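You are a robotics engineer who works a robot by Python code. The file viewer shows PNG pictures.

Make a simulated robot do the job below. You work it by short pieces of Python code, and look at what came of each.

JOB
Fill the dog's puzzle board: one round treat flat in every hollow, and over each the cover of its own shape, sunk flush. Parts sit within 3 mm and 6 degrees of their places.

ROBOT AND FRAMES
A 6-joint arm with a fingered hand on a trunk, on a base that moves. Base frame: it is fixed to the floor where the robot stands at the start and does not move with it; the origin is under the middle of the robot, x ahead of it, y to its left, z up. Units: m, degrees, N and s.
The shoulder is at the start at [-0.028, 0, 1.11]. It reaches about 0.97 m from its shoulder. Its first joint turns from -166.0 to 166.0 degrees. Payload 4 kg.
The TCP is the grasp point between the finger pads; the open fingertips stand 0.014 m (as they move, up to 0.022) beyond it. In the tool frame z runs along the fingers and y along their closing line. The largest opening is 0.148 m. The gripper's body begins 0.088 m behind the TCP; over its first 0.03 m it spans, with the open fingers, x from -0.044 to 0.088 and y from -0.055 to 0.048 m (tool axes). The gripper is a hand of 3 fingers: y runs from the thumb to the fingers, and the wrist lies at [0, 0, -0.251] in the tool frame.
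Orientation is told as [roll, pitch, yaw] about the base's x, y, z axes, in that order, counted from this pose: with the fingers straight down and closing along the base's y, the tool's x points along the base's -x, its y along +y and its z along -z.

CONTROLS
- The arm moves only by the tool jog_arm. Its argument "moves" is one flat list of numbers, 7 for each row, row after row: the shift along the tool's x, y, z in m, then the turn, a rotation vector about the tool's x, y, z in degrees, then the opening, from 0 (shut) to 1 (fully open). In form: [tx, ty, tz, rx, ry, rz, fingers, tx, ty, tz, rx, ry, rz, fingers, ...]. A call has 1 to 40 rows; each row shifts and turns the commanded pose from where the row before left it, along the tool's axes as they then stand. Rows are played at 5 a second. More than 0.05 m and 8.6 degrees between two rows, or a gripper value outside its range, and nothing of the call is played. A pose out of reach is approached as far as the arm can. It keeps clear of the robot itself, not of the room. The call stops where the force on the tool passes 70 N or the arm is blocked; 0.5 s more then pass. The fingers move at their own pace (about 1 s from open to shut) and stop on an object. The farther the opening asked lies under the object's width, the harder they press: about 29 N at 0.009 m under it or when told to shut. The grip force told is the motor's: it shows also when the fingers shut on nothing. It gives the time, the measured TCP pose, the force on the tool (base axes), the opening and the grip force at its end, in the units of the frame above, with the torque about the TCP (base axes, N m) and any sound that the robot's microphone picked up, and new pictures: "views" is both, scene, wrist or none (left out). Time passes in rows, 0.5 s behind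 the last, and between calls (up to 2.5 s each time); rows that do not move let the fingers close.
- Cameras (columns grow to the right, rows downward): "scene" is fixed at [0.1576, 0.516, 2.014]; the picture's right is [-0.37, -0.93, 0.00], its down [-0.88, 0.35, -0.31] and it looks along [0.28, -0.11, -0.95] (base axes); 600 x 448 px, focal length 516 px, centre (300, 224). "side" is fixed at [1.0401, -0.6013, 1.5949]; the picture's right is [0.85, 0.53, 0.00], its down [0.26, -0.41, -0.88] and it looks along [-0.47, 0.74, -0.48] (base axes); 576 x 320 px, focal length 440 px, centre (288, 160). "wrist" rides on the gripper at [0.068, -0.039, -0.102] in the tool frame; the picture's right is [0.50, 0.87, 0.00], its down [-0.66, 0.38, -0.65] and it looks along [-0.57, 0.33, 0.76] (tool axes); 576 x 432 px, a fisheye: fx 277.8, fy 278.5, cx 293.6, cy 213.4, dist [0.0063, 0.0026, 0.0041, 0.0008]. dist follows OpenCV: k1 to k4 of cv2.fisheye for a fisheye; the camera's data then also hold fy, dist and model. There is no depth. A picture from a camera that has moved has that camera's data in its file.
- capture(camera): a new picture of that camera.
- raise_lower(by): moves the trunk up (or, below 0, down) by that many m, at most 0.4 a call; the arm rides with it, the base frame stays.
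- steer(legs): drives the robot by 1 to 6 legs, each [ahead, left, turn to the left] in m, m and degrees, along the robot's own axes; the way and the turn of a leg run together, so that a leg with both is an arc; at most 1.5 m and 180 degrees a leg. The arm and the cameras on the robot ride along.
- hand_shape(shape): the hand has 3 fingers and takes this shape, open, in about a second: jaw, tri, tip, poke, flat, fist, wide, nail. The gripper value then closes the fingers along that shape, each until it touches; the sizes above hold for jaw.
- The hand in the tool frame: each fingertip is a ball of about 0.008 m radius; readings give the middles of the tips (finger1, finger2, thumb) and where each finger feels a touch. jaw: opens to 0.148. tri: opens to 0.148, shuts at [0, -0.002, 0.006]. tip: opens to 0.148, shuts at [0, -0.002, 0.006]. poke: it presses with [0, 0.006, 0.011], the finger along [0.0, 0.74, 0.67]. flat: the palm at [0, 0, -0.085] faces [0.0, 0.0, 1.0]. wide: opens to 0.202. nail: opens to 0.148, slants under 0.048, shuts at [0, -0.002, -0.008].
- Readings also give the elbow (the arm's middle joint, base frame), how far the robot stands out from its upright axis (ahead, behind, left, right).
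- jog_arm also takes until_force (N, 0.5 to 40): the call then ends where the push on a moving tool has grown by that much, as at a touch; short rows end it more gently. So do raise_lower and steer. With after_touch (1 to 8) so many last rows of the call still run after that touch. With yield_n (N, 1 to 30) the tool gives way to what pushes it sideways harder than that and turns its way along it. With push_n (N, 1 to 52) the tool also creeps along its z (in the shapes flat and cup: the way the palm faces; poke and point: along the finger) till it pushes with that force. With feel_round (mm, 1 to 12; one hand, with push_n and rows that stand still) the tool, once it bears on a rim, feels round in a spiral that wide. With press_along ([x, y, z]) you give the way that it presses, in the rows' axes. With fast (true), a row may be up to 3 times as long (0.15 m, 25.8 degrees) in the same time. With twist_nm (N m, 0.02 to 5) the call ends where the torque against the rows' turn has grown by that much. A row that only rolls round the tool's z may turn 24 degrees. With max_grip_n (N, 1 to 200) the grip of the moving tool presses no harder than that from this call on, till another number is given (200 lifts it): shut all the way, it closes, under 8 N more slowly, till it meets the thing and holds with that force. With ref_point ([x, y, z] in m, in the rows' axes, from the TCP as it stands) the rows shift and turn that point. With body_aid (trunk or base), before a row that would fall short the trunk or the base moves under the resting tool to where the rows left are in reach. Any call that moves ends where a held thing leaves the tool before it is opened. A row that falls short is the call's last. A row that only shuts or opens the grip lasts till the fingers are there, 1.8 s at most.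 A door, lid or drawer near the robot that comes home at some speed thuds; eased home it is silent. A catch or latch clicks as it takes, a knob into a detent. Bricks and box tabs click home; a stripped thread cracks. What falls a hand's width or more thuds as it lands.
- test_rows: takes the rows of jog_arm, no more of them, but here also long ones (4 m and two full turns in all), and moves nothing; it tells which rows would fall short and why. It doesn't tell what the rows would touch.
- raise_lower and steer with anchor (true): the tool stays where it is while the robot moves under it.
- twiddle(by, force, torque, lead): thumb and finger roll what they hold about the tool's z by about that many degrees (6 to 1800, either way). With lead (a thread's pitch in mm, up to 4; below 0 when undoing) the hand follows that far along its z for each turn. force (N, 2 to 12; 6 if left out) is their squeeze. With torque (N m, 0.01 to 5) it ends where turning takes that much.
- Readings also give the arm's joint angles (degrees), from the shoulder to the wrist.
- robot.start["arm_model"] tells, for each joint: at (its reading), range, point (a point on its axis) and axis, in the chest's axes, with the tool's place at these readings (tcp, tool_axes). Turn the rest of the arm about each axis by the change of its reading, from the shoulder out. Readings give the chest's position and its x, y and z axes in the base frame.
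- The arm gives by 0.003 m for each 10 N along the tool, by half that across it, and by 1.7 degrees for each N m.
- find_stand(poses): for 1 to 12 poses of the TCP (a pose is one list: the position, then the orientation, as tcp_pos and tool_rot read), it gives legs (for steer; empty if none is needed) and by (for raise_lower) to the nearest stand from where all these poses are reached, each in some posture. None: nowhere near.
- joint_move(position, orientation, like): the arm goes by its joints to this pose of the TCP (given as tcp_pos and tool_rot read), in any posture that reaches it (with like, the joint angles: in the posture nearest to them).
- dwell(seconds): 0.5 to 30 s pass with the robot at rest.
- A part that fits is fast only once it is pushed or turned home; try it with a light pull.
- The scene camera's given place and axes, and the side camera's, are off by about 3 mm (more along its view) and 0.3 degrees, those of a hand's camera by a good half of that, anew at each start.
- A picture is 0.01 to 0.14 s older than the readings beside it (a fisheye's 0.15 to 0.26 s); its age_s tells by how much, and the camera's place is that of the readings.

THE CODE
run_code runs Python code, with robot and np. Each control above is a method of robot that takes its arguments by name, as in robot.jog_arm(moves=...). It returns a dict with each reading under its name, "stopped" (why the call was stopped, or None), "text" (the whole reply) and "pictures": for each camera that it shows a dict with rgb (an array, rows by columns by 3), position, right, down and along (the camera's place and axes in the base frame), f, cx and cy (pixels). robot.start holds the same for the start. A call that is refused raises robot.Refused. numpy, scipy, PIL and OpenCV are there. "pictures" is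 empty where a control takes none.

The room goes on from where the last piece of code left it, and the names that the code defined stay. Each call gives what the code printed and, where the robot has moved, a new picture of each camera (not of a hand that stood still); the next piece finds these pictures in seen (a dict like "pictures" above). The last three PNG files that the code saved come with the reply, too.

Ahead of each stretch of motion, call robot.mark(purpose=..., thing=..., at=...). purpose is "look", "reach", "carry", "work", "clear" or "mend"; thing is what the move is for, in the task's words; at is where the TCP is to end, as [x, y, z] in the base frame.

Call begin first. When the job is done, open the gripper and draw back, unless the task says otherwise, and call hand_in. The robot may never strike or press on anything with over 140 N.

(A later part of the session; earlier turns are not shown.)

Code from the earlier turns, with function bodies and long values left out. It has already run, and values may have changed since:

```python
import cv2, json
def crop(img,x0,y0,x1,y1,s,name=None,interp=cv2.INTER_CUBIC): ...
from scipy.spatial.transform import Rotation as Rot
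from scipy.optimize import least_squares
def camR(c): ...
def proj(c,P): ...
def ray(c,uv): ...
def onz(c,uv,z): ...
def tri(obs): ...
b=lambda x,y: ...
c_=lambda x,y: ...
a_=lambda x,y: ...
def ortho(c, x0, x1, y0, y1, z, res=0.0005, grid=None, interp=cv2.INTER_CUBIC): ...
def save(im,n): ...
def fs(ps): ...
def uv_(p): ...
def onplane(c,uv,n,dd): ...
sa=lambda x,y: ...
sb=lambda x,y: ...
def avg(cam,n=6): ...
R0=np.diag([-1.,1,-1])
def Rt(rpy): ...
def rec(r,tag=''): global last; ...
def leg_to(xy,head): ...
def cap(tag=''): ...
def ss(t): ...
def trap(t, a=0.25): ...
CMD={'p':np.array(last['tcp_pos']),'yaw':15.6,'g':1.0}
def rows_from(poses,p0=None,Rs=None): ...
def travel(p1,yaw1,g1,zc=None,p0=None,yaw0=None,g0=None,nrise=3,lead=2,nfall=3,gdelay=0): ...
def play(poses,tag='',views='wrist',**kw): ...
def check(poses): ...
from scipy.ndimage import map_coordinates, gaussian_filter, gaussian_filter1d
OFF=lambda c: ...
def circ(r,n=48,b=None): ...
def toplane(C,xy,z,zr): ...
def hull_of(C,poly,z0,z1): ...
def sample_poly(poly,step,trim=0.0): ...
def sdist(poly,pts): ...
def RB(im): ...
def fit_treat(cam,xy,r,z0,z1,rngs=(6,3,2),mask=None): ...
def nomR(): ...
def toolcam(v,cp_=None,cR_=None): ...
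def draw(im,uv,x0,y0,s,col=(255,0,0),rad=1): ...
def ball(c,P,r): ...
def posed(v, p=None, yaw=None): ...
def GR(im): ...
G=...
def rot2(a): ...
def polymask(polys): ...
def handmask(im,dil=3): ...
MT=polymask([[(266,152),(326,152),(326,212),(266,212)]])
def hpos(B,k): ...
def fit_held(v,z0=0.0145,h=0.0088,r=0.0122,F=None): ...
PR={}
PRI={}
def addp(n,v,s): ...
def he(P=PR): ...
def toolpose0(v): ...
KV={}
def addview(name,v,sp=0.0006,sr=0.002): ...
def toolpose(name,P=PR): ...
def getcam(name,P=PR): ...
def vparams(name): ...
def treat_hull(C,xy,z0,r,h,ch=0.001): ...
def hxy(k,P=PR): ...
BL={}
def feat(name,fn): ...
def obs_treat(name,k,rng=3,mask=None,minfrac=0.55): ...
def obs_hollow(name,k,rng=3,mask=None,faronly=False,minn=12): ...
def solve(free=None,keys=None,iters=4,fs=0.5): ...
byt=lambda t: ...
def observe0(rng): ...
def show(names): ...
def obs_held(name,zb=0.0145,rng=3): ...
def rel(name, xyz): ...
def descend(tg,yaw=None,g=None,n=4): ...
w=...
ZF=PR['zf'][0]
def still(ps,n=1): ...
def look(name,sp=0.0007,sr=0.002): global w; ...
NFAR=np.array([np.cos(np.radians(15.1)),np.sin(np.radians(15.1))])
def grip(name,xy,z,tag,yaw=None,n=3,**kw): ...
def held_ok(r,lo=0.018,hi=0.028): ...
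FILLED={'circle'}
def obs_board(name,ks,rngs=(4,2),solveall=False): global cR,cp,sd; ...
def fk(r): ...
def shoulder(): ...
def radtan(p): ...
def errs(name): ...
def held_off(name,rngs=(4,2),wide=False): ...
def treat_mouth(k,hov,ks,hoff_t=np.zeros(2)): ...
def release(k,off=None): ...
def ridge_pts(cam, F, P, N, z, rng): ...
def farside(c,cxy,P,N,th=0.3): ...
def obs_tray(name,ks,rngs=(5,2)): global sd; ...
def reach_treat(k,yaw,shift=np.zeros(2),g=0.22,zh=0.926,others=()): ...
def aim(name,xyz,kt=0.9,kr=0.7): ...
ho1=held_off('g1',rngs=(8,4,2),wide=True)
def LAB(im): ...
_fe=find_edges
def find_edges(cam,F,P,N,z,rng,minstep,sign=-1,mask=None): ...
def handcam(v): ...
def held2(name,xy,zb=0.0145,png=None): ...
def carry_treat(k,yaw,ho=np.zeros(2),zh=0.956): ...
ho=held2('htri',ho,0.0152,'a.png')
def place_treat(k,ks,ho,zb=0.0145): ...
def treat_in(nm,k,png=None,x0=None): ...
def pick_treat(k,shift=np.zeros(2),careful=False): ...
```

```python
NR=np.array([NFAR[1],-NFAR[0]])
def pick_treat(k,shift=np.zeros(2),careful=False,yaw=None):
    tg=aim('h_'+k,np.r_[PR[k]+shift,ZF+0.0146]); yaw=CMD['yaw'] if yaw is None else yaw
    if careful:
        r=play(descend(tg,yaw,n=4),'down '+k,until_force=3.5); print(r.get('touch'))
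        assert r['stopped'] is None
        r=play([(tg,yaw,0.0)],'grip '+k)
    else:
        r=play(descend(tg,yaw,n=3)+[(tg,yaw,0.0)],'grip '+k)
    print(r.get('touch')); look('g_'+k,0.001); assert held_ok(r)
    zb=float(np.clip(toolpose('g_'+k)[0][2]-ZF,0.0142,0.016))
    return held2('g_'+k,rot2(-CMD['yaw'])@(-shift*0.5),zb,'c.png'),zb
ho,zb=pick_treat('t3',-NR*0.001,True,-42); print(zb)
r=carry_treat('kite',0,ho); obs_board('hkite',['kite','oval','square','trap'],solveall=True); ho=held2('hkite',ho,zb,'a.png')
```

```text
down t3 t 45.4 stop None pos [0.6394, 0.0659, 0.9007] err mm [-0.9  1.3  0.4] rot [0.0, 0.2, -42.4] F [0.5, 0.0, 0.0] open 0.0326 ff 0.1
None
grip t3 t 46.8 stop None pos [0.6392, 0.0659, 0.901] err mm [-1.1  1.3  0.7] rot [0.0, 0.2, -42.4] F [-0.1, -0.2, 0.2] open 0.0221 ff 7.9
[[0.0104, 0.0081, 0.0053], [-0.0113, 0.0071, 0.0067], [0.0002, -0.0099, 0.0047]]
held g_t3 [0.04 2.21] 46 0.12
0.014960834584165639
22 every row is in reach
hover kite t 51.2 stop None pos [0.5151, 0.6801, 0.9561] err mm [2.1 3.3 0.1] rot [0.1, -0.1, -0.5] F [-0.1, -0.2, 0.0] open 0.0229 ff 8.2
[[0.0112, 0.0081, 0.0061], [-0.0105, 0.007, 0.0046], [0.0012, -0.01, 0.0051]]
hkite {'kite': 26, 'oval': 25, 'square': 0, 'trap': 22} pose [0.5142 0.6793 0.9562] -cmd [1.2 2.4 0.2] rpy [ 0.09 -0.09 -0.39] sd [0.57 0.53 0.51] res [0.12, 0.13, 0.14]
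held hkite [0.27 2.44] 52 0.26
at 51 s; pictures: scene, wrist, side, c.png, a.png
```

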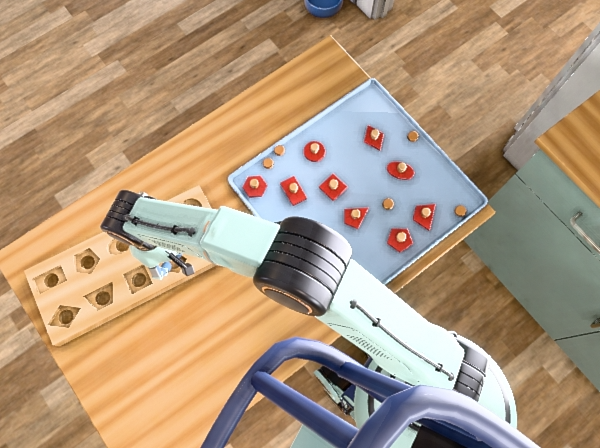

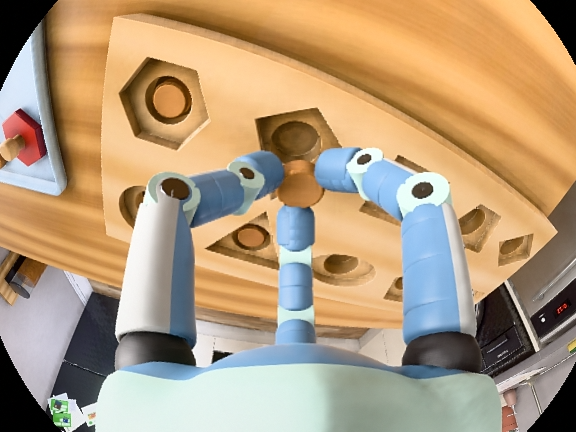

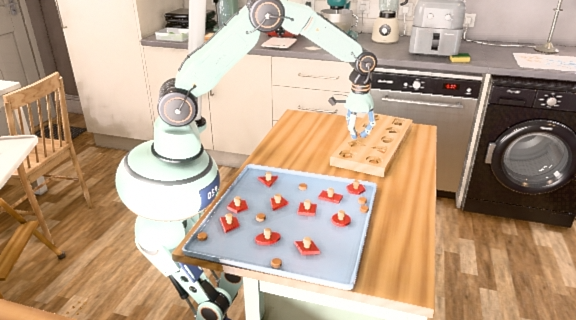

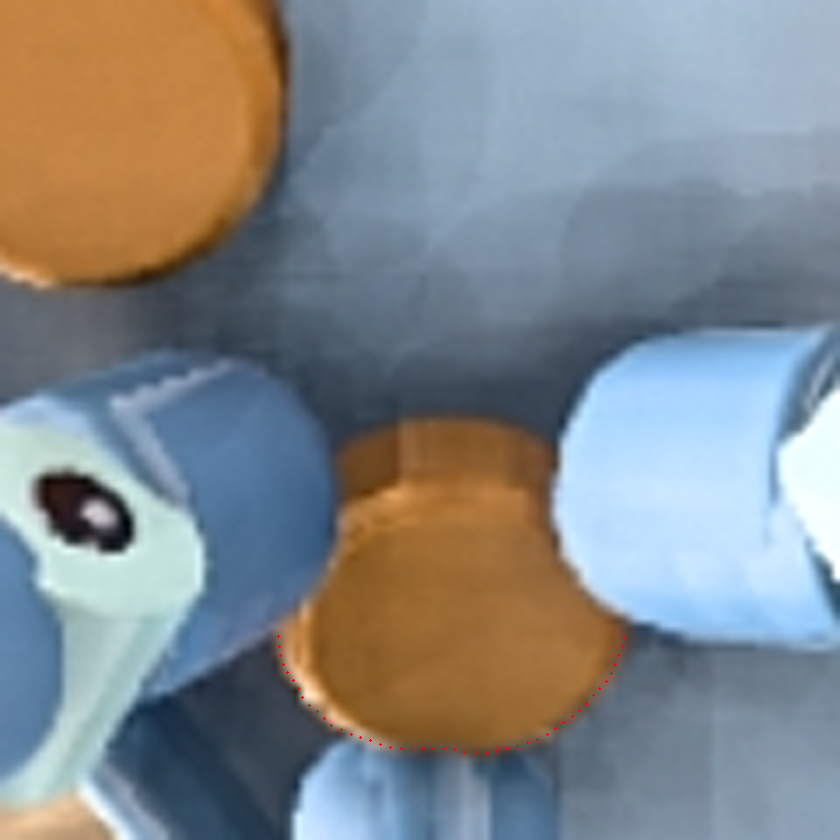

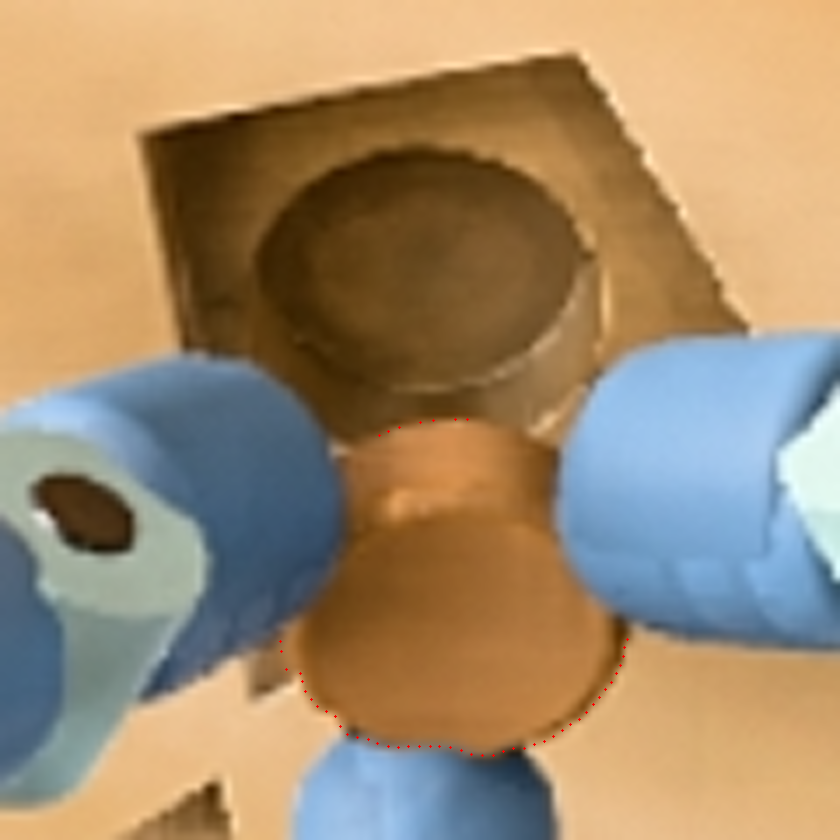

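```python
def place_treat(k,ks,ho,zb=0.0145,dz=0.0002,gn=3):
    ZT=PR['bz'].sum(); hw=rot2(CMD['yaw'])@ho
    tg=aim('h'+k,np.r_[hxy(k)-hw,ZT+max(zb,0.0145)+dz],kt=0.6,kr=0.7)
    r=play(still(descend(tg,n=3),2),'low '+k,max_grip_n=gn); nm='l'+k; look(nm,0.001); obs_board(nm,ks)
    ho=held2(nm,ho,zb,'c.png'); hw=rot2(CMD['yaw'])@ho
    off=hxy(k)-toolpose(nm)[0][:2]-hw; print('errs rtz',np.round(errs('h'+k)*1000,1),np.round(errs(nm)*1000,1),'OFF mm',np.round(off*1000,2),r.get('touch'))
    if np.linalg.norm(off)>0.003 or r['stopped']: return off
    release(k,off if np.linalg.norm(off)>0.0007 else None); obs_board('r'+k,ks); print('at release',np.round((hxy(k)-toolpose('r'+k)[0][:2]-hw)*1000,2)); TIN[k]=treat_in('r'+k,k,'b.png')
TIN={}
treat_in('hkite','tri'); treat_in('hkite','hex')
place_treat('kite',['kite','oval','square','trap'],ho,zb)
```

```text
treat in tri offset mm [4.  0.4] 4.0
treat in hex offset mm [ 2.  -0.8] 2.2
low kite t 52.7 stop None pos [0.5146, 0.6757, 0.93] err mm [ 2.3  1.1 -0.4] rot [0.1, -0.1, -0.6] F [-0.6, -0.6, -0.3] open 0.0209 ff 3.1
lkite {'kite': 12, 'oval': 25, 'square': 0, 'trap': 25} pose [0.5139 0.6757 0.9304] -cmd [1.6 1.1 0. ] rpy [ 0.13 -0.11 -0.44] sd [0.26 0.3  0.4 ] res [0.17, 0.11, 0.07]
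held lkite [0.07 2.2 ] 61 0.96
errs rtz [2.5 1.  0.2] [ 1.9 -0.3  0. ] OFF mm [-0.47  0.81] [[0.0114, 0.0084, 0.0073], [-0.0109, 0.0082, 0.0065], [0.0002, -0.0101, 0.0067]]
release kite t 54.1 stop None pos [0.5135, 0.6771, 0.9299] err mm [ 1.7  1.6 -0.5] rot [0.1, -0.1, -0.6] F [0.9, -0.9, 0.2] open 0.0327 ff 0.0
None
rkite {'oval': 25, 'square': 0, 'trap': 22} pose [0.5135 0.6774 0.9304] -cmd [ 1.7  2.  -0. ] rpy [ 0.08 -0.09 -0.46] sd [0.48 0.54 0.44] res [0.12, 0.12]
at release [-0.11 -0.89]
treat in kite offset mm [0.8 2.8] 2.9
at 54 s; pictures: scene, wrist, side, c.png, a.png, b.png
```

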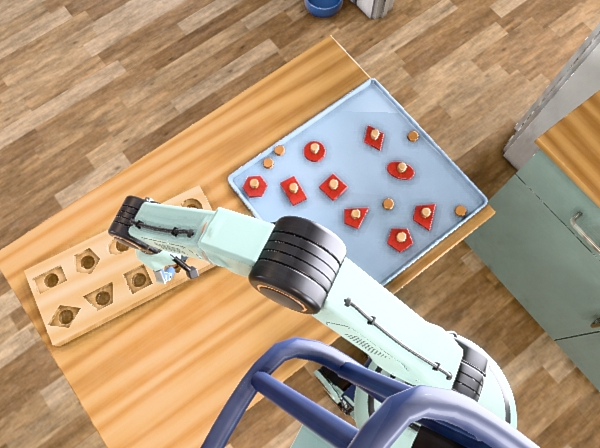

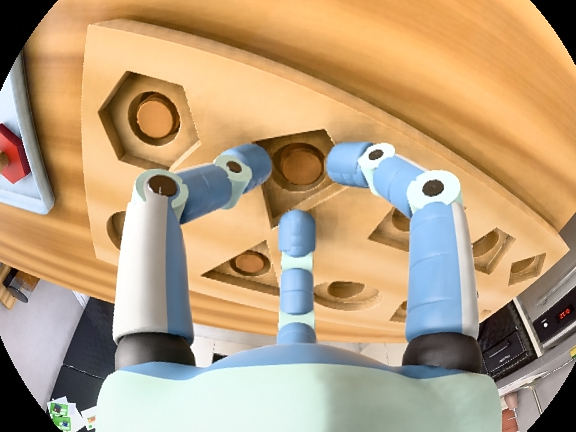

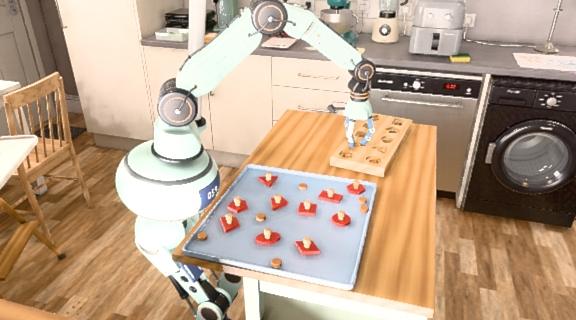

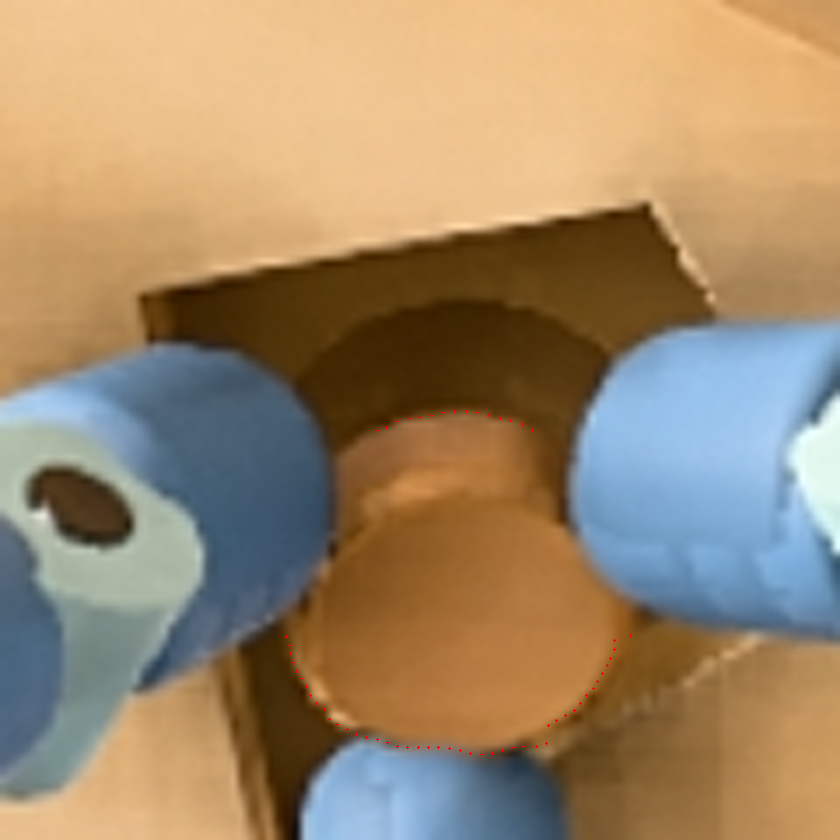

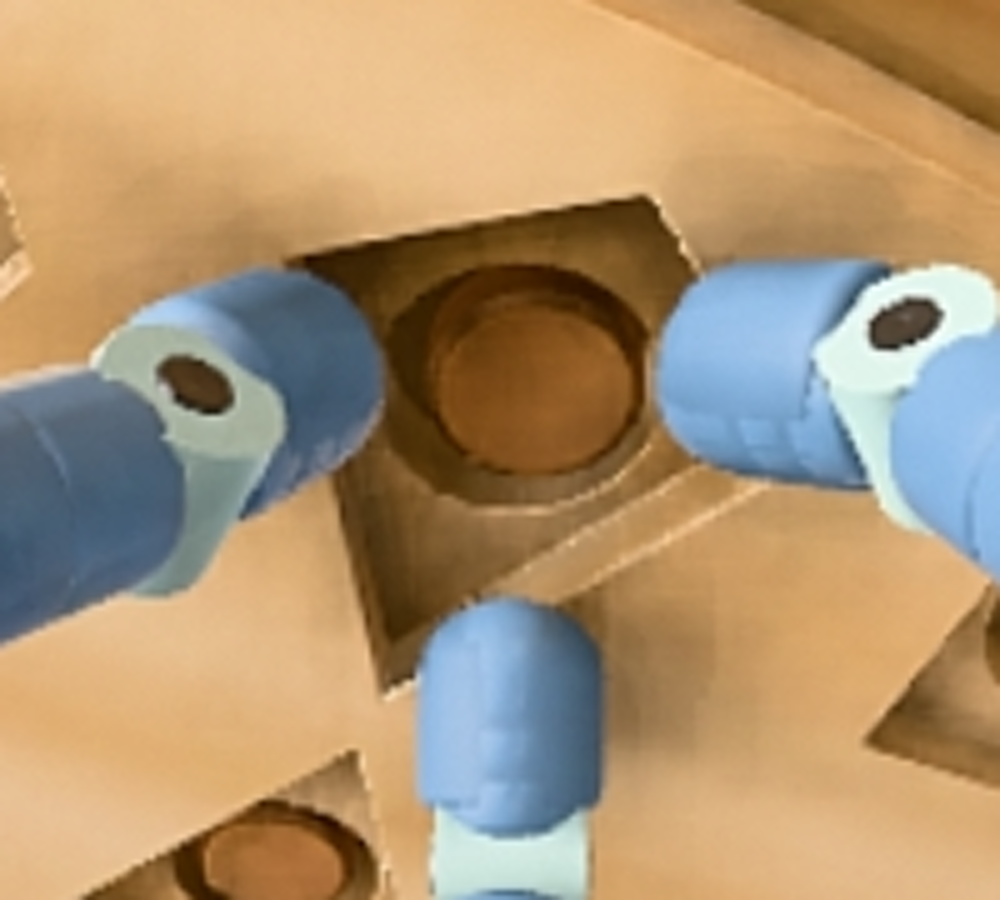

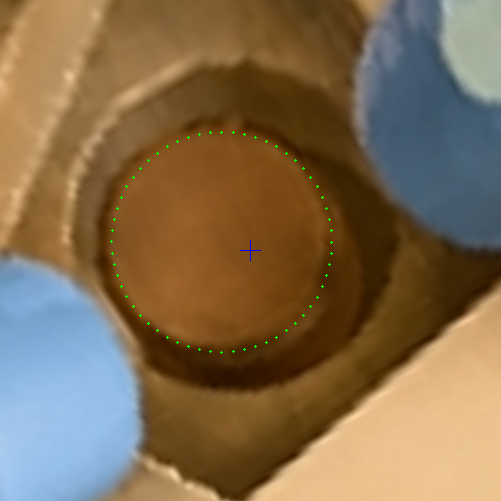

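```python
def ngon(n,R,a0): a=np.radians(a0)+np.arange(n)*2*np.pi/n; return np.stack([R*np.cos(a),R*np.sin(a)],-1)
def shape(k,p):
    if k=='circle': return circ(p[0],48)
    if k=='oval': return circ(p[0],48,p[1])
    if k=='tri': return ngon(3,p[0],180)
    if k=='pent': return ngon(5,p[0],180)
    if k=='hex': return ngon(6,p[0],90)
    if k=='square': return np.array([[1,1],[-1,1],[-1,-1],[1,-1]])*p[0]
    if k=='rect': return np.array([[1,1],[-1,1],[-1,-1],[1,-1]])*p[:2]
    if k=='dia': return np.array([[p[0],0],[0,p[1]],[-p[0],0],[0,-p[1]]])
    if k=='trap': return np.array([[p[0],p[1]],[-p[2],p[3]],[-p[2],-p[3]],[p[0],-p[1]]])
    if k=='kite': return np.array([[p[0],0],[-p[1],p[2]],[-p[3],0],[-p[1],-p[2]]])
SH0={'circle':[.0268],'oval':[.0213,.033],'tri':[.0367],'pent':[.030],'hex':[.030],'square':[.0243],'rect':[.0195,.0325],'dia':[.027,.0368],'trap':[.0222,.0336,.0215,.0177],'kite':[.040,.008,.027,.027]}
for k,p in SH0.items(): addp('rs_'+k,p,0.003)
addp('bias2',[0,0],0.3)
def recess(k,P=PR): return hxy(k,P)+shape(k,P['rs_'+k])@rot2(np.degrees(P['board'][2])).T
def obs_recess(name,k,rng=2,mask=None):
    c=getcam(name); z=PR['bz'].sum(); Pp,N=sample_poly(recess(k),0.002,0.002)
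    d=Pp-c['position'][:2]; sl=(N*d).sum(1)/(c['position'][2]-z); tot=0
    for part,keep,wt in (('n',sl<0.03,1.0),('f',sl>=0.03,0.4)):
        BL.pop((name,'R'+part+k),None)
        if keep.sum()<3: continue
        if part=='n': e,sc=find_edges(c,feat(name,GR),Pp[keep],N[keep],z,rng,4,sign=1,mask=mask)
        else: e,sc=find_edges(c,feat(name,GR),Pp[keep],N[keep],z,min(rng,2),4,sign=1,mask=mask)
        if len(e)<4: continue
        def f(P,e=e,sc=sc,part=part):
            c=getcam(name,P); return sdist(recess(k,P),onz(c,e,P['bz'].sum())[:,:2])*sc-P['bias2'][int(part=='f')]
        BL[(name,'R'+part+k)]=(vparams(name)+['board','bz','grid','rs_'+k,'bias2'],f,wt*(0.5 if name=='scene' else 1)); tot+=len(e)
    return tot
def handmask2(name,held=False):
    im=KV[name]['rgb']; f=im.astype(int); m=((f[...,2]>f[...,0]-14)|(f[...,1]>f[...,0]-4)).astype(np.uint8)
    m=cv2.morphologyEx(m,cv2.MORPH_CLOSE,np.ones((21,21),np.uint8))
    m=cv2.dilate(m,np.ones((7,7),np.uint8))
    return m|MT if held else m
BV={'hc':1,'lc':0,'hhex':1,'lhex':1,'rhex':0,'htri':1,'ltri':1,'rtri':0,'hkite':1,'lkite':1,'rkite':0}
def slope(name,k): c=getcam(name); return np.linalg.norm(hxy(k)-c['position'][:2])/(c['position'][2]-0.91)
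def obs_all_board(name,rng,held,skip=()):
    M=handmask2(name,held); n=0
    for k in G:
        if k in skip or slope(name,k)>2.6: continue
        n+=obs_recess(name,k,rng,M)
    return n
for nm in ('ltri','lkite','lhex'): PRI['v_'+nm][1][:3]=0.002
for rng in (4,2.5,1.5):
    for k in G: obs_recess('scene',k,min(rng,2))
    print([obs_all_board(nm,rng,h) for nm,h in BV.items()]); sd=solve(iters=2)
show(['he','zf','board','bz','grid','bias','bias2','treat']+['rs_'+k for k in G]); cp,cR=he()
def overlay_board(name,x0=0.43,x1=0.68,y0=0.55,y1=1.0,res=0.0003):
    im=ortho(getcam(name),x0,x1,y0,y1,PR['bz'].sum(),res).copy()
    for k in G:
        for q in sample_poly(recess(k),0.002)[0]: cv2.circle(im,(int(round((y1-q[1])/res)),int(round((x1-q[0])/res))),1,(0,0,255),-1)
    return im
save(overlay_board('hkite'),'a.png'); save(overlay_board('rtri'),'b.png'); save(overlay_board('scene'),'c.png')
```

```text
[381, 297, 362, 332, 328, 388, 333, 330, 459, 419, 449]
[388, 320, 382, 342, 343, 414, 343, 361, 471, 461, 461]
[396, 318, 392, 343, 349, 426, 355, 364, 479, 468, 464]
he [ 0.   -1.36 -4.88  1.86  0.95 -2.27] +- [0.48 0.46 0.65 0.74 0.76 1.34]
zf [886.12] +- [0.52]
board [548.98 767.16 110.99] +- [0.58 0.73 1.41]
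bz [907.   9.] +- [0.83 0.11]
grid [90.07 84.   15.91] +- [0.24 0.22 0.09]
bias [-451.18 -317.98] +- [76.31 95.71]
bias2 [-112.2  -138.97] +- [111.44 109.22]
treat [12.73 10.62] +- [0.08 0.2 ]
rs_circle [26.76] +- [0.11]
rs_tri [39.09] +- [0.22]
rs_oval [21.28 33.66] +- [0.15 0.23]
rs_pent [31.51] +- [0.24]
rs_rect [20.05 32.37] +- [0.2  0.49]
rs_hex [30.54] +- [0.11]
rs_kite [40.99 10.27 29.11 30.08] +- [0.32 0.14 0.17 0.17]
rs_square [24.97] +- [0.13]
rs_trap [21.   33.92 23.01 17.37] +- [0.34 0.7  0.17 0.44]
rs_dia [27.63 37.54] +- [0.42 0.57]
at 54 s; pictures: a.png, b.png, c.png
```

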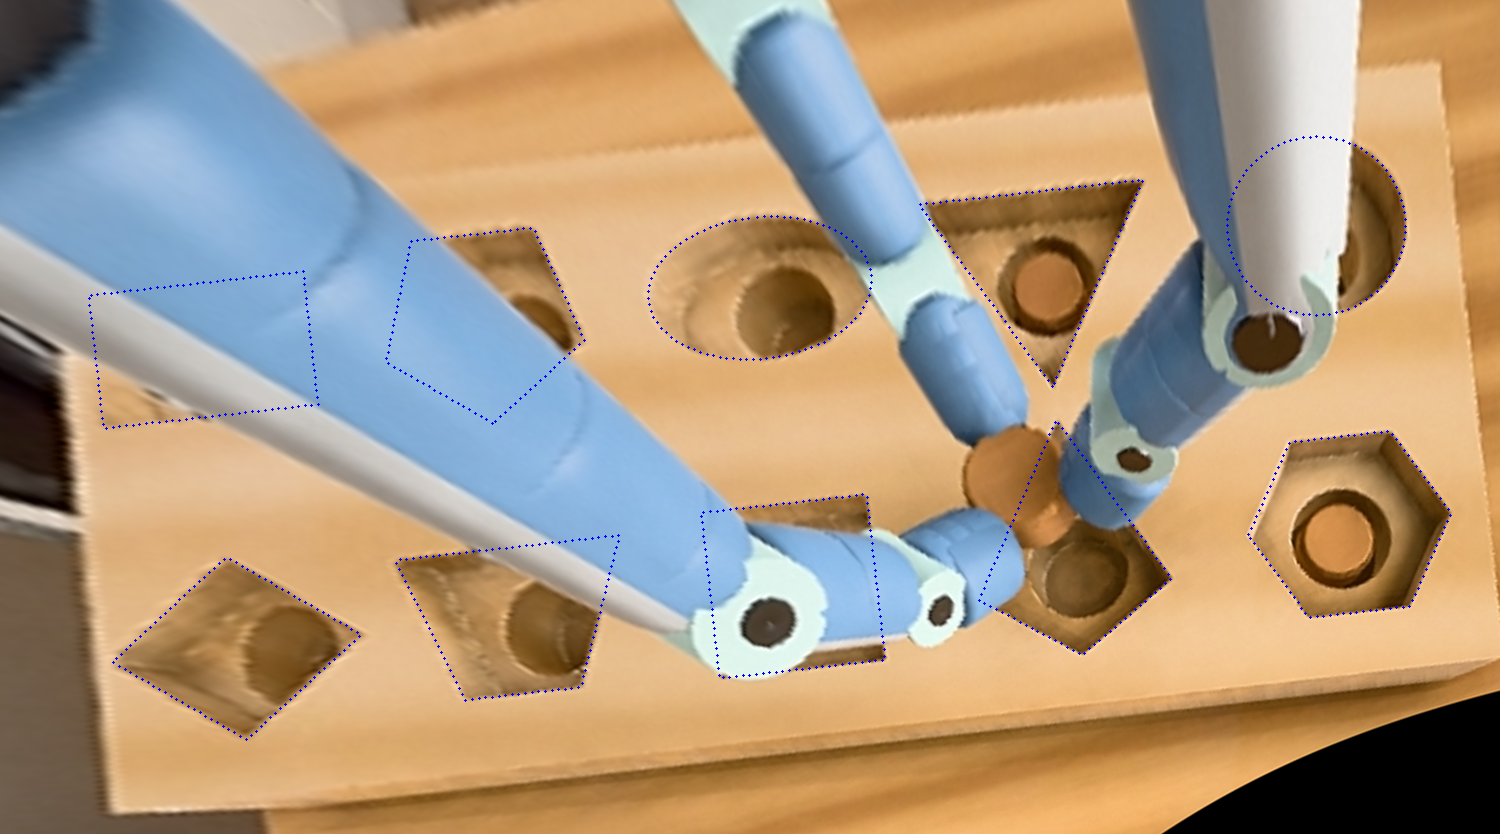

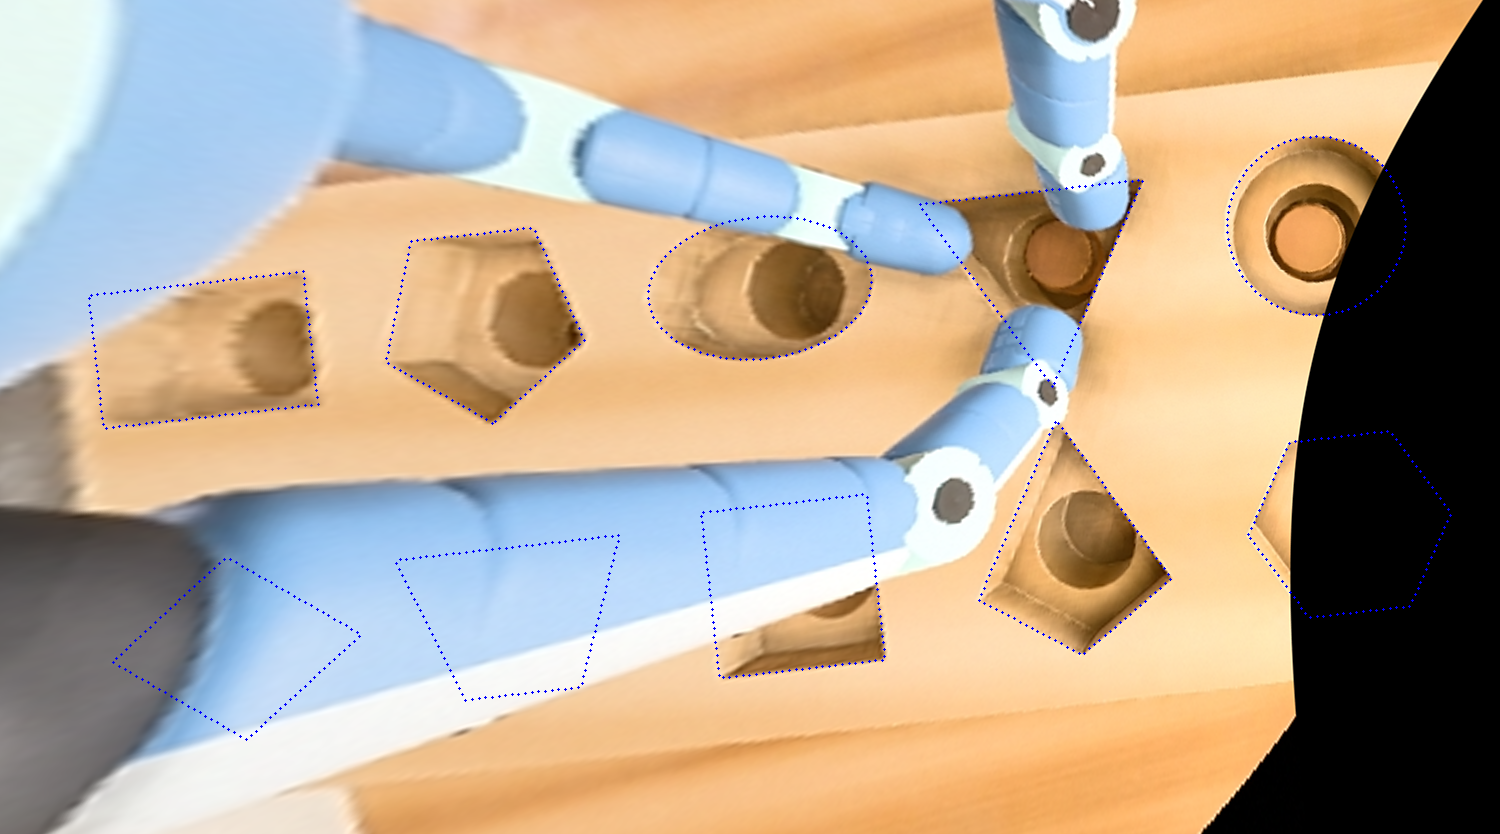

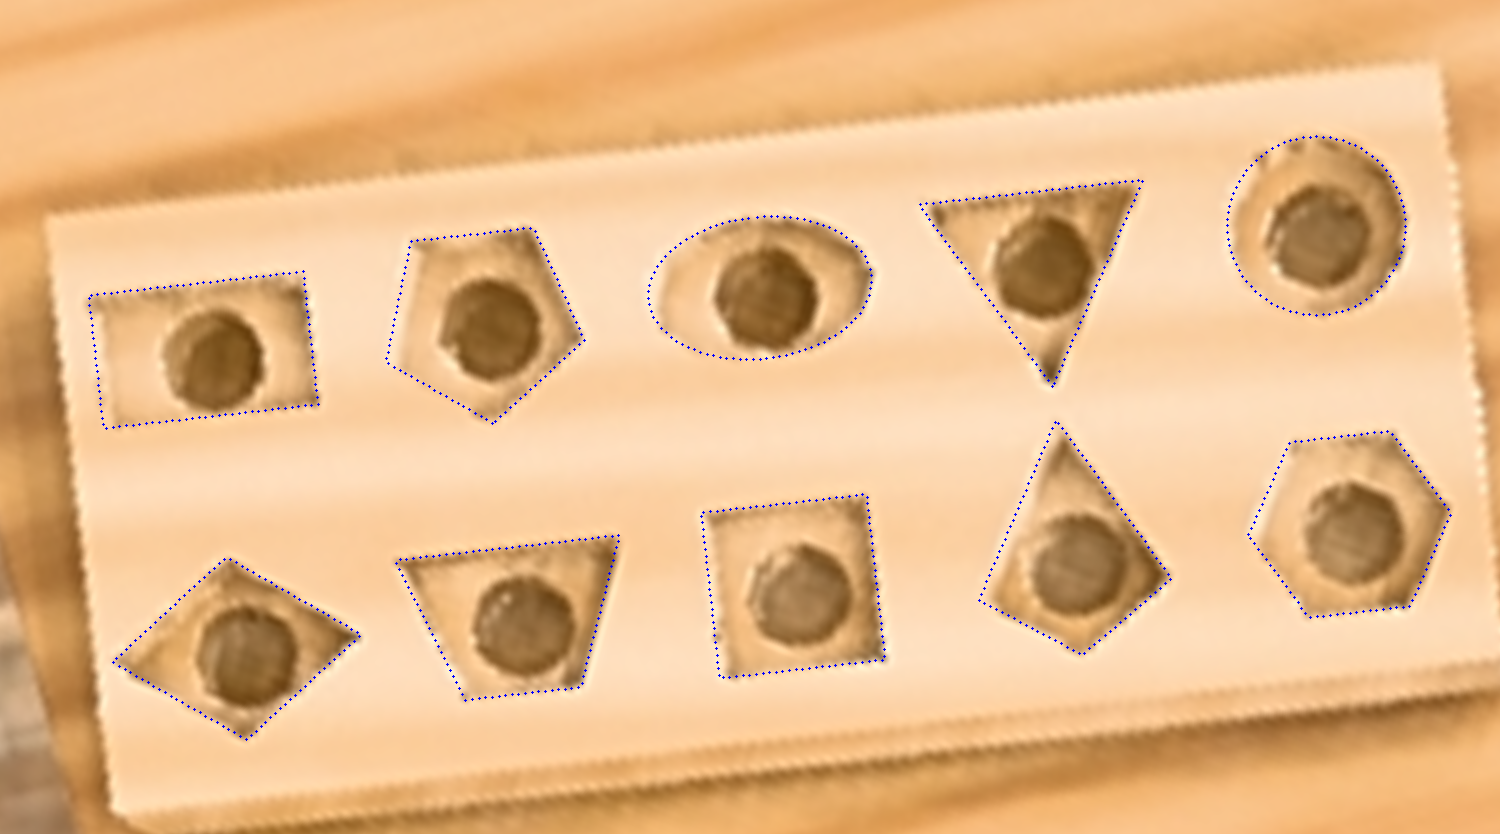

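```python
TV={'circle':['lc','htri','ltri','rtri'],'hex':['rhex','hkite','lkite','rkite'],'tri':['rtri','hkite','lkite','rkite'],'kite':['rkite']}
TOFF={'circle':np.array([-.001,.0016]),'hex':np.array([.0016,0.]),'tri':np.array([.003,.001]),'kite':np.array([.0008,.0025])}
TT=np.array([0.0111,-0.004])
def fit_in(TVs,freeTT=True,rngs=(3,1.5)):
    global TT
    ks=list(TVs)
    for rng in rngs:
        E=[]
        for k in ks:
            for nm in TVs[k]:
                c=getcam(nm); z=PR['bz'][0]+TT[1]; Pp,N=sample_poly(circ(TT[0])+hxy(k)+TOFF[k],0.001)
                e,sc=find_edges(c,feat(nm,GR),Pp,N,z,rng,2,sign=-1,mask=handmask(KV[nm]['rgb'],2))
                if len(e)>8: E.append((k,c,e,sc))
        def res(x):
            t=x[-2:] if freeTT else TT
            return np.concatenate([(np.linalg.norm(onz(c,e,PR['bz'][0]+t[1])[:,:2]-hxy(k)-x[2*ks.index(k):2*ks.index(k)+2],axis=1)-t[0])*sc for k,c,e,sc in E])
        s=least_squares(res,np.r_[np.concatenate([TOFF[k] for k in ks]),TT],loss='cauchy',f_scale=0.4,x_scale=1e-3)
        for i,k in enumerate(ks): TOFF[k]=s.x[2*i:2*i+2]
        if freeTT: TT=s.x[-2:]
    print('top face r,dz',TT*1000,{k:(np.round(TOFF[k]*1000,1).tolist(),round(float(np.linalg.norm(TOFF[k]))*1000,1)) for k in ks},np.median(np.abs(s.fun)))
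def tile(nm,k,half=0.02,res=0.00013):
    c=getcam(nm); z=PR['bz'][0]+TT[1]; cxy=hxy(k); n=int(2*half/res)
    im=ortho(c,cxy[0]-half,cxy[0]+half,cxy[1]-half,cxy[1]+half,z,res)[:n,:n].copy()
    px=lambda q:(int(round((half-q[1])/res)),int(round((half-q[0])/res)))
    for q in circ(TT[0],30)+TOFF[k]: cv2.circle(im,px(q),1,(0,255,0),-1)
    for q in toplane(c['position'],circ(0.0159,40)+cxy,PR['bz'][0],z)-cxy: cv2.circle(im,px(q),1,(0,0,255),-1)
    cv2.putText(im,nm+' '+k,(4,14),0,0.45,(255,255,255),1); return im
fit_in(TV)
rows_=[np.hstack([tile(nm,k) for nm in (TV[k]*4)[:4]]) for k in TV]; save(np.vstack(rows_),'a.png')
```

```text
top face r,dz [10.9782 -2.8801] {'circle': ([-1.1, 2.1], 2.4), 'hex': ([1.5, -0.1], 1.5), 'tri': ([3.1, 0.6], 3.1), 'kite': ([0.6, 2.6], 2.7)} 0.19293164902868162
at 54 s; pictures: a.png
```

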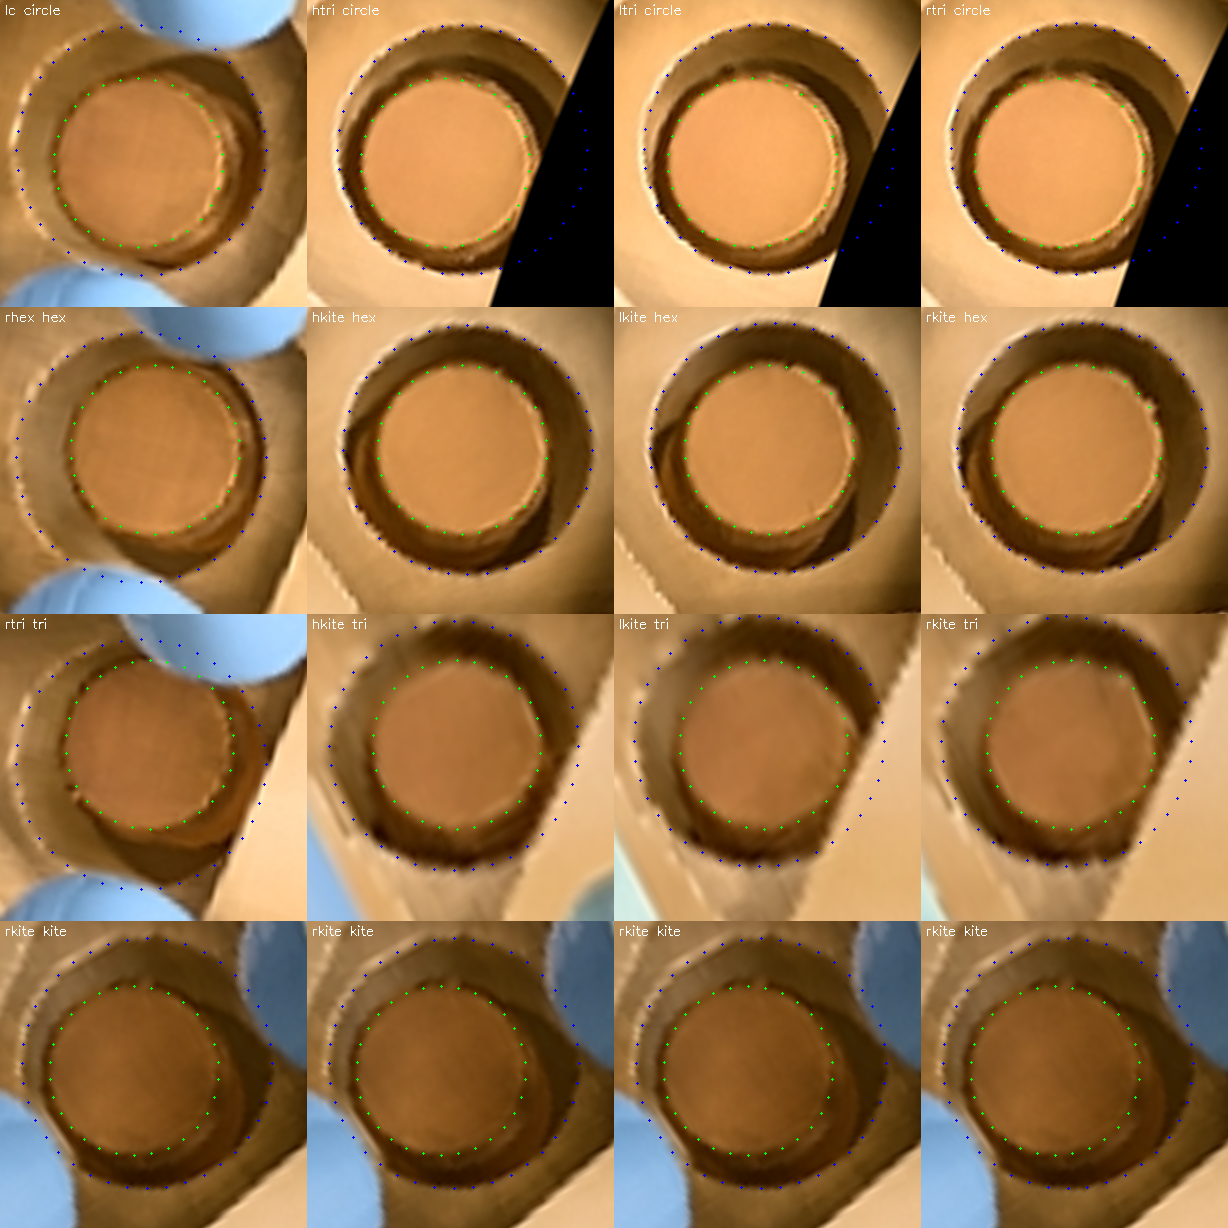

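```python
def obs_board(name,ks=None,rngs=(5,2),solveall=False,held=None):
    global sd,cp,cR
    held=(last['finger_force']>2) if held is None else held
    M=handmask2(name,held)
    for rng in rngs:
        n=obs_all_board(name,rng,held,skip=COVERED)
        for k in G:
            if k in FILLED or slope(name,k)>2: continue
            n+=obs_hollow(name,k,rng,M,faronly=slope(name,k)>0.8,minn=10)
        sd=solve(free=['v_'+name],keys=[k for k in BL if k[0]==name])
    if solveall: sd=solve(iters=2); cp,cR=he()
    p,R=toolpose(name); rs=np.concatenate([BL[k][1](PR) for k in BL if k[0]==name])
    print(name,n,'pose',p,'errs rtz',np.round(errs(name)*1000,1),'rpy',Rot.from_matrix(R@R0).as_euler('xyz',degrees=True).round(2),'res',round(float(np.median(np.abs(rs))),2))
COVERED=set()
PRI['treat'][0][1]=0.011
def pick_treat(k,shift=np.zeros(2),careful=False,yaw=None):
    tg=aim('h_'+k,np.r_[PR[k]+shift,ZF+0.0151]); yaw=CMD['yaw'] if yaw is None else yaw
    if careful:
        r=play(descend(tg,yaw,n=4),'down '+k,until_force=3.5); print(r.get('touch'))
        assert r['stopped'] is None
        r=play([(tg,yaw,0.0)],'grip '+k,max_grip_n=8)
    else:
        r=play(descend(tg,yaw,n=3)+[(tg,yaw,0.0)],'grip '+k,max_grip_n=8)
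    print(r.get('touch'),r['fingertips']); look('g_'+k,0.001); assert held_ok(r)
    zb=float(np.clip(toolpose('g_'+k)[0][2]-ZF,0.0142,0.016))
    return held2('g_'+k,rot2(-CMD['yaw'])@(-shift*0.5),zb,'c.png'),zb
reach_treat('t4',-45,-NR*0.0012,others=['t6','t7'])
ho,zb=pick_treat('t4',-NR*0.0012,True); print(zb)
r=carry_treat('square',0,ho); obs_board('hsquare'); ho=held2('hsquare',ho,zb,'a.png')
```

```text
21 every row is in reach
hover t4 t 58.4 stop None pos [0.5982, 0.0519, 0.9279] err mm [-0.  -1.1  1.9] rot [-0.1, -0.2, -45.5] F [0.6, -0.4, -0.1] open 0.0327 ff 0.1
h_t4 {'t4': 42, 't6': 0, 't7': 0} pose [0.5969 0.0524 0.9282] errs rtz [-0.9 -1.1  2.2] rpy [ -0.05  -0.14 -45.46] res [0.28]
t4 [0.5985 0.0518]
down t4 t 60.0 stop None pos [0.599, 0.0549, 0.9017] err mm [-0.2  1.3  0.9] rot [-0.1, -0.3, -45.5] F [0.9, 0.6, 0.2] open 0.0327 ff 0.1
None
grip t4 t 60.9 stop None pos [0.599, 0.0548, 0.9021] err mm [-0.2  1.2  1.3] rot [-0.1, -0.3, -45.5] F [-0.6, -0.3, 1.2] open 0.0203 ff 5.2
[[0.0093, 0.0063, 0.0074], [-0.0116, 0.0067, 0.0084], [-0.0006, -0.0132, 0.0075]] [[0.0158, 0.0097, 0.0056], [-0.0166, 0.0095, 0.0065], [-0.0004, -0.0187, 0.0057]]
held g_t4 [ 0.7  -0.21] 54 0.22
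0.016
24 every row is in reach
hover square t 65.9 stop stopped in row 23: the held thing left the tool; the commanded pose is now the measured one pos [0.5078, 0.7551, 0.9557] err mm [ 4.3 -7.3 -0.3] rot [-0.2, 0.1, -0.9] F [-1.0, 1.1, 0.0] open 0.0062 ff 0.1
None
hsquare 646 pose [0.5078 0.7554 0.9565] errs rtz [-2.5 -7.8  0.5] rpy [-0.24  0.13 -0.63] res 0.16
held hsquare [-0.46 -1.88] 21 0.55
at 66 s; pictures: scene, wrist, side, b.png, c.png, a.png
```

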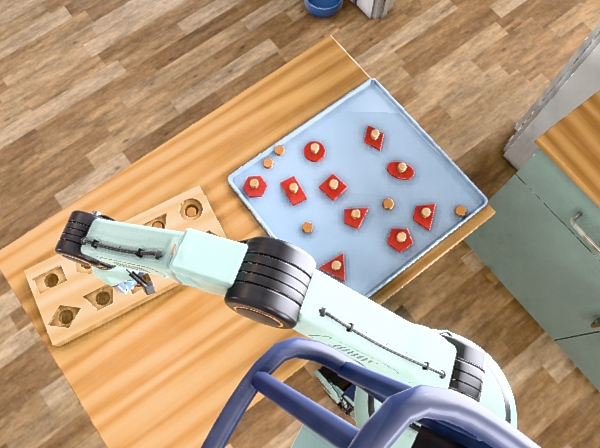

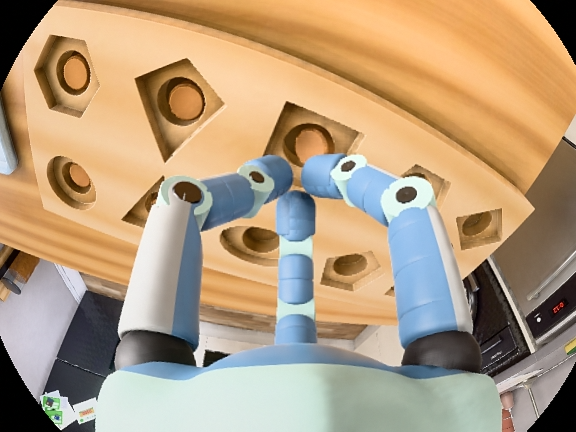

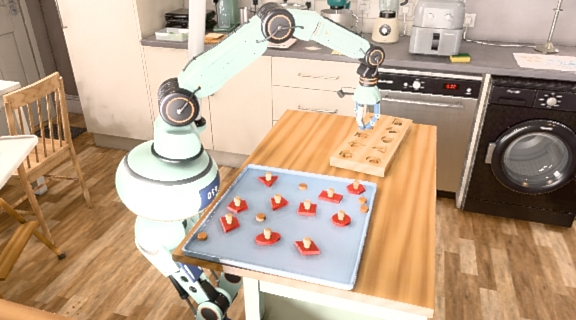

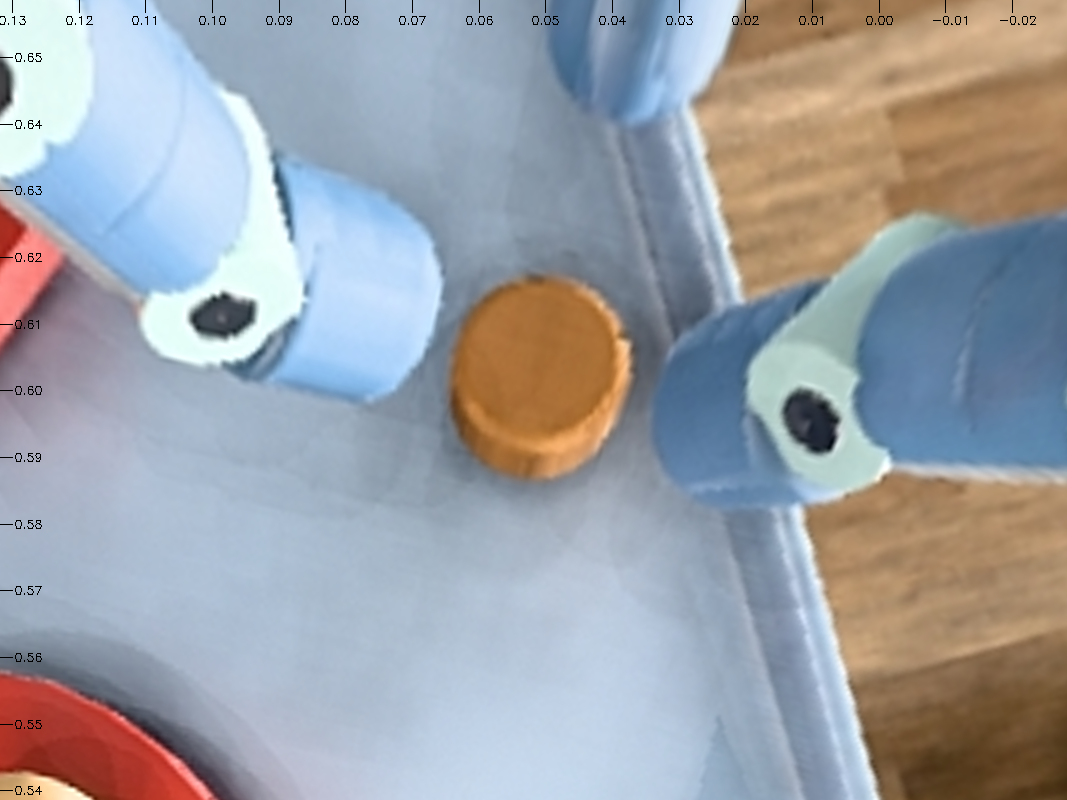

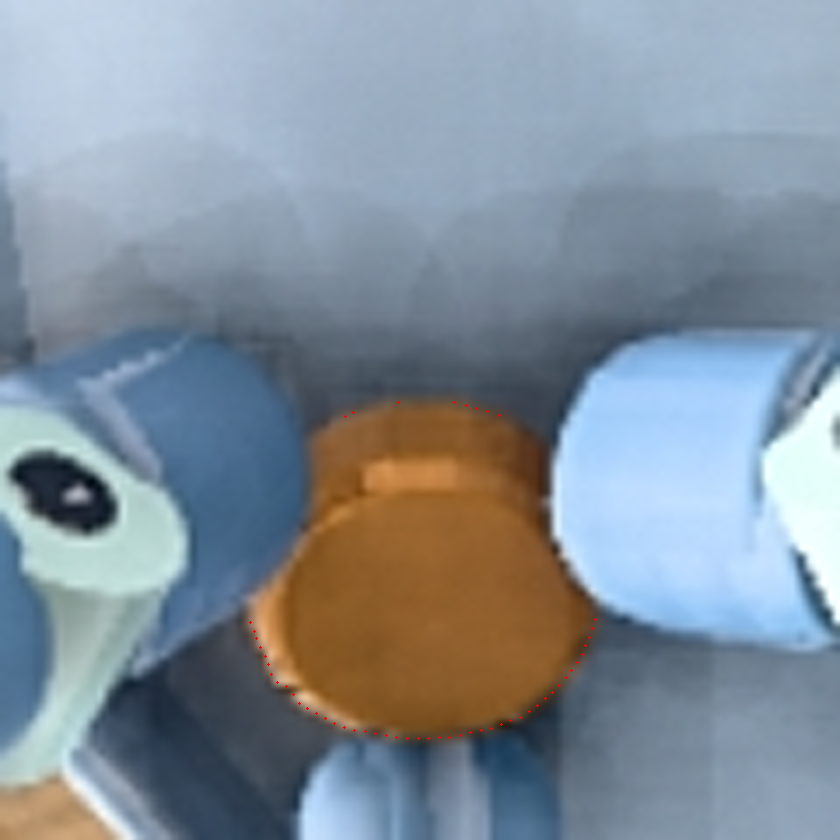

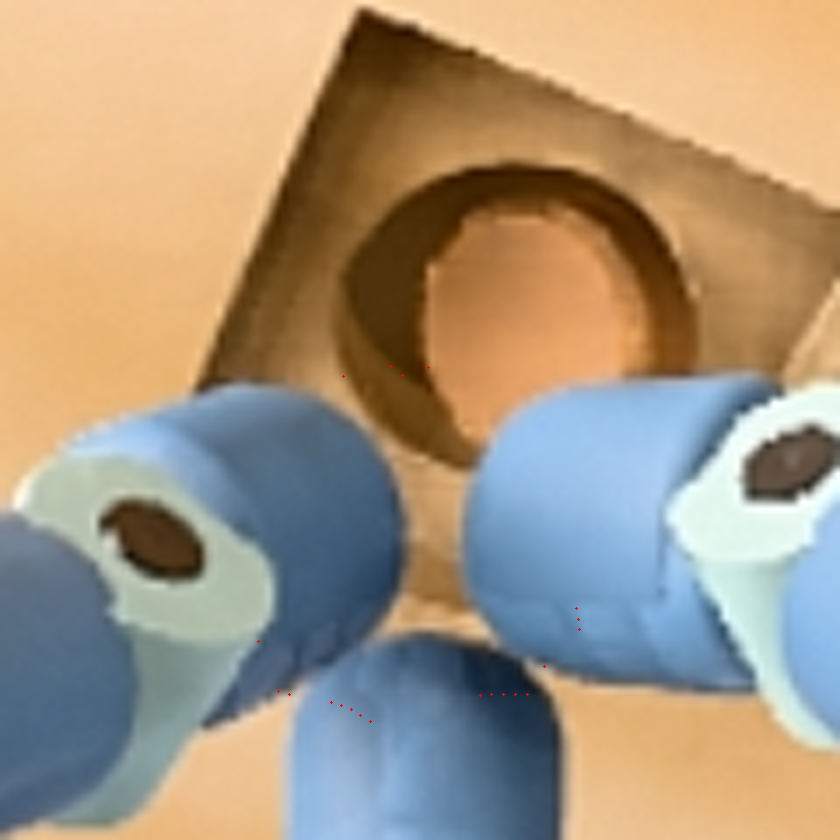

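```python
import re
def tips_at(row):
    t=robot.test_rows(moves=row)['text']; return np.array(json.loads(t[t.index('(base frame): ')+14:].split('\n')[0]))
def sync():
    g=CMD['g']; a=tips_at([0,0,0,0,0,0,g]).mean(0); z=tips_at([0,0,-1.5,0,0,0,g]).mean(0); x=tips_at([1.5,0,0,0,0,0,g]).mean(0); f=tips_at([0,0,0,0,0,180,g]).mean(0)
    ez=-(z-a)/1.5; ex=(x-a)/1.5; M=np.array([ex,np.cross(ez,ex),ez]).T; u,s,vt=np.linalg.svd(M); R=u@vt
    p=(a+f)/2-R[:,2]*np.mean(np.array(last['fingertips'])[:,2]); rpy=Rot.from_matrix(R@R0).as_euler('xyz',degrees=True); print('commanded',p,rpy); return p,R,rpy
pc,Rc,rpy=sync()
w2=cap('sq2'); print(w2['position'],w['position'],w2['age_s'])
save(np.hstack([crop(w['rgb'],250,90,370,200,6),crop(w2['rgb'],250,90,370,200,6)]),'a.png')
sc2=robot.capture(camera='scene')['pictures']['scene']; sd2=robot.capture(camera='side')['pictures']['side']
save(np.hstack([crop(sc2['rgb'],100,245,170,305,10),crop(sd2['rgb'],335,105,405,165,10)]),'b.png')
print(last['text'])
```

```text
commanded [0.508  0.755  0.9561] [-0.2815  0.1319 -0.7256]
[0.4395 0.7178 1.0592] [0.4395 0.7178 1.0592] 0.176
t: 65.9
tcp_pos: [0.5078, 0.7551, 0.9557]
tool_rot: [-0.2, 0.1, -0.9]
wrist_force: [-1.0, 1.1, 0.0]
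wrist_torque: [0.0, -0.01, -0.02]
opening: 0.0062
finger_force: 0.1
shape: jaw
fingertips: [[0.0101, 0.0058, 0.0063], [-0.0089, 0.0049, 0.0059], [0.0001, -0.0099, 0.0062]]
joint angles: [-33.5, 41.2, 0.0, 68.9, -5.3, 63.3, -38.1]
elbow: [0.301, 0.5066, 1.3321]
joints allow a turn about the tool's z of: [210.0, -130.0]
trunk travel left (down, up): [-0.261, 0.056]
robot x, y, heading: [0.1144, 0.2983, 15.5]
stands out: [0.559, 0.287, 0.394, 0.26]
chest position: [0.0582, 0.2806, 1.1133]
chest axes: [[0.9535, 0.2637, -0.146], [-0.2665, 0.9638, 0.0001], [0.1408, 0.0388, 0.9893]]
stopped in row 23: the held thing left the tool; the commanded pose is now the measured one
at 66 s; pictures: scene, wrist, side, a.png, b.png
```

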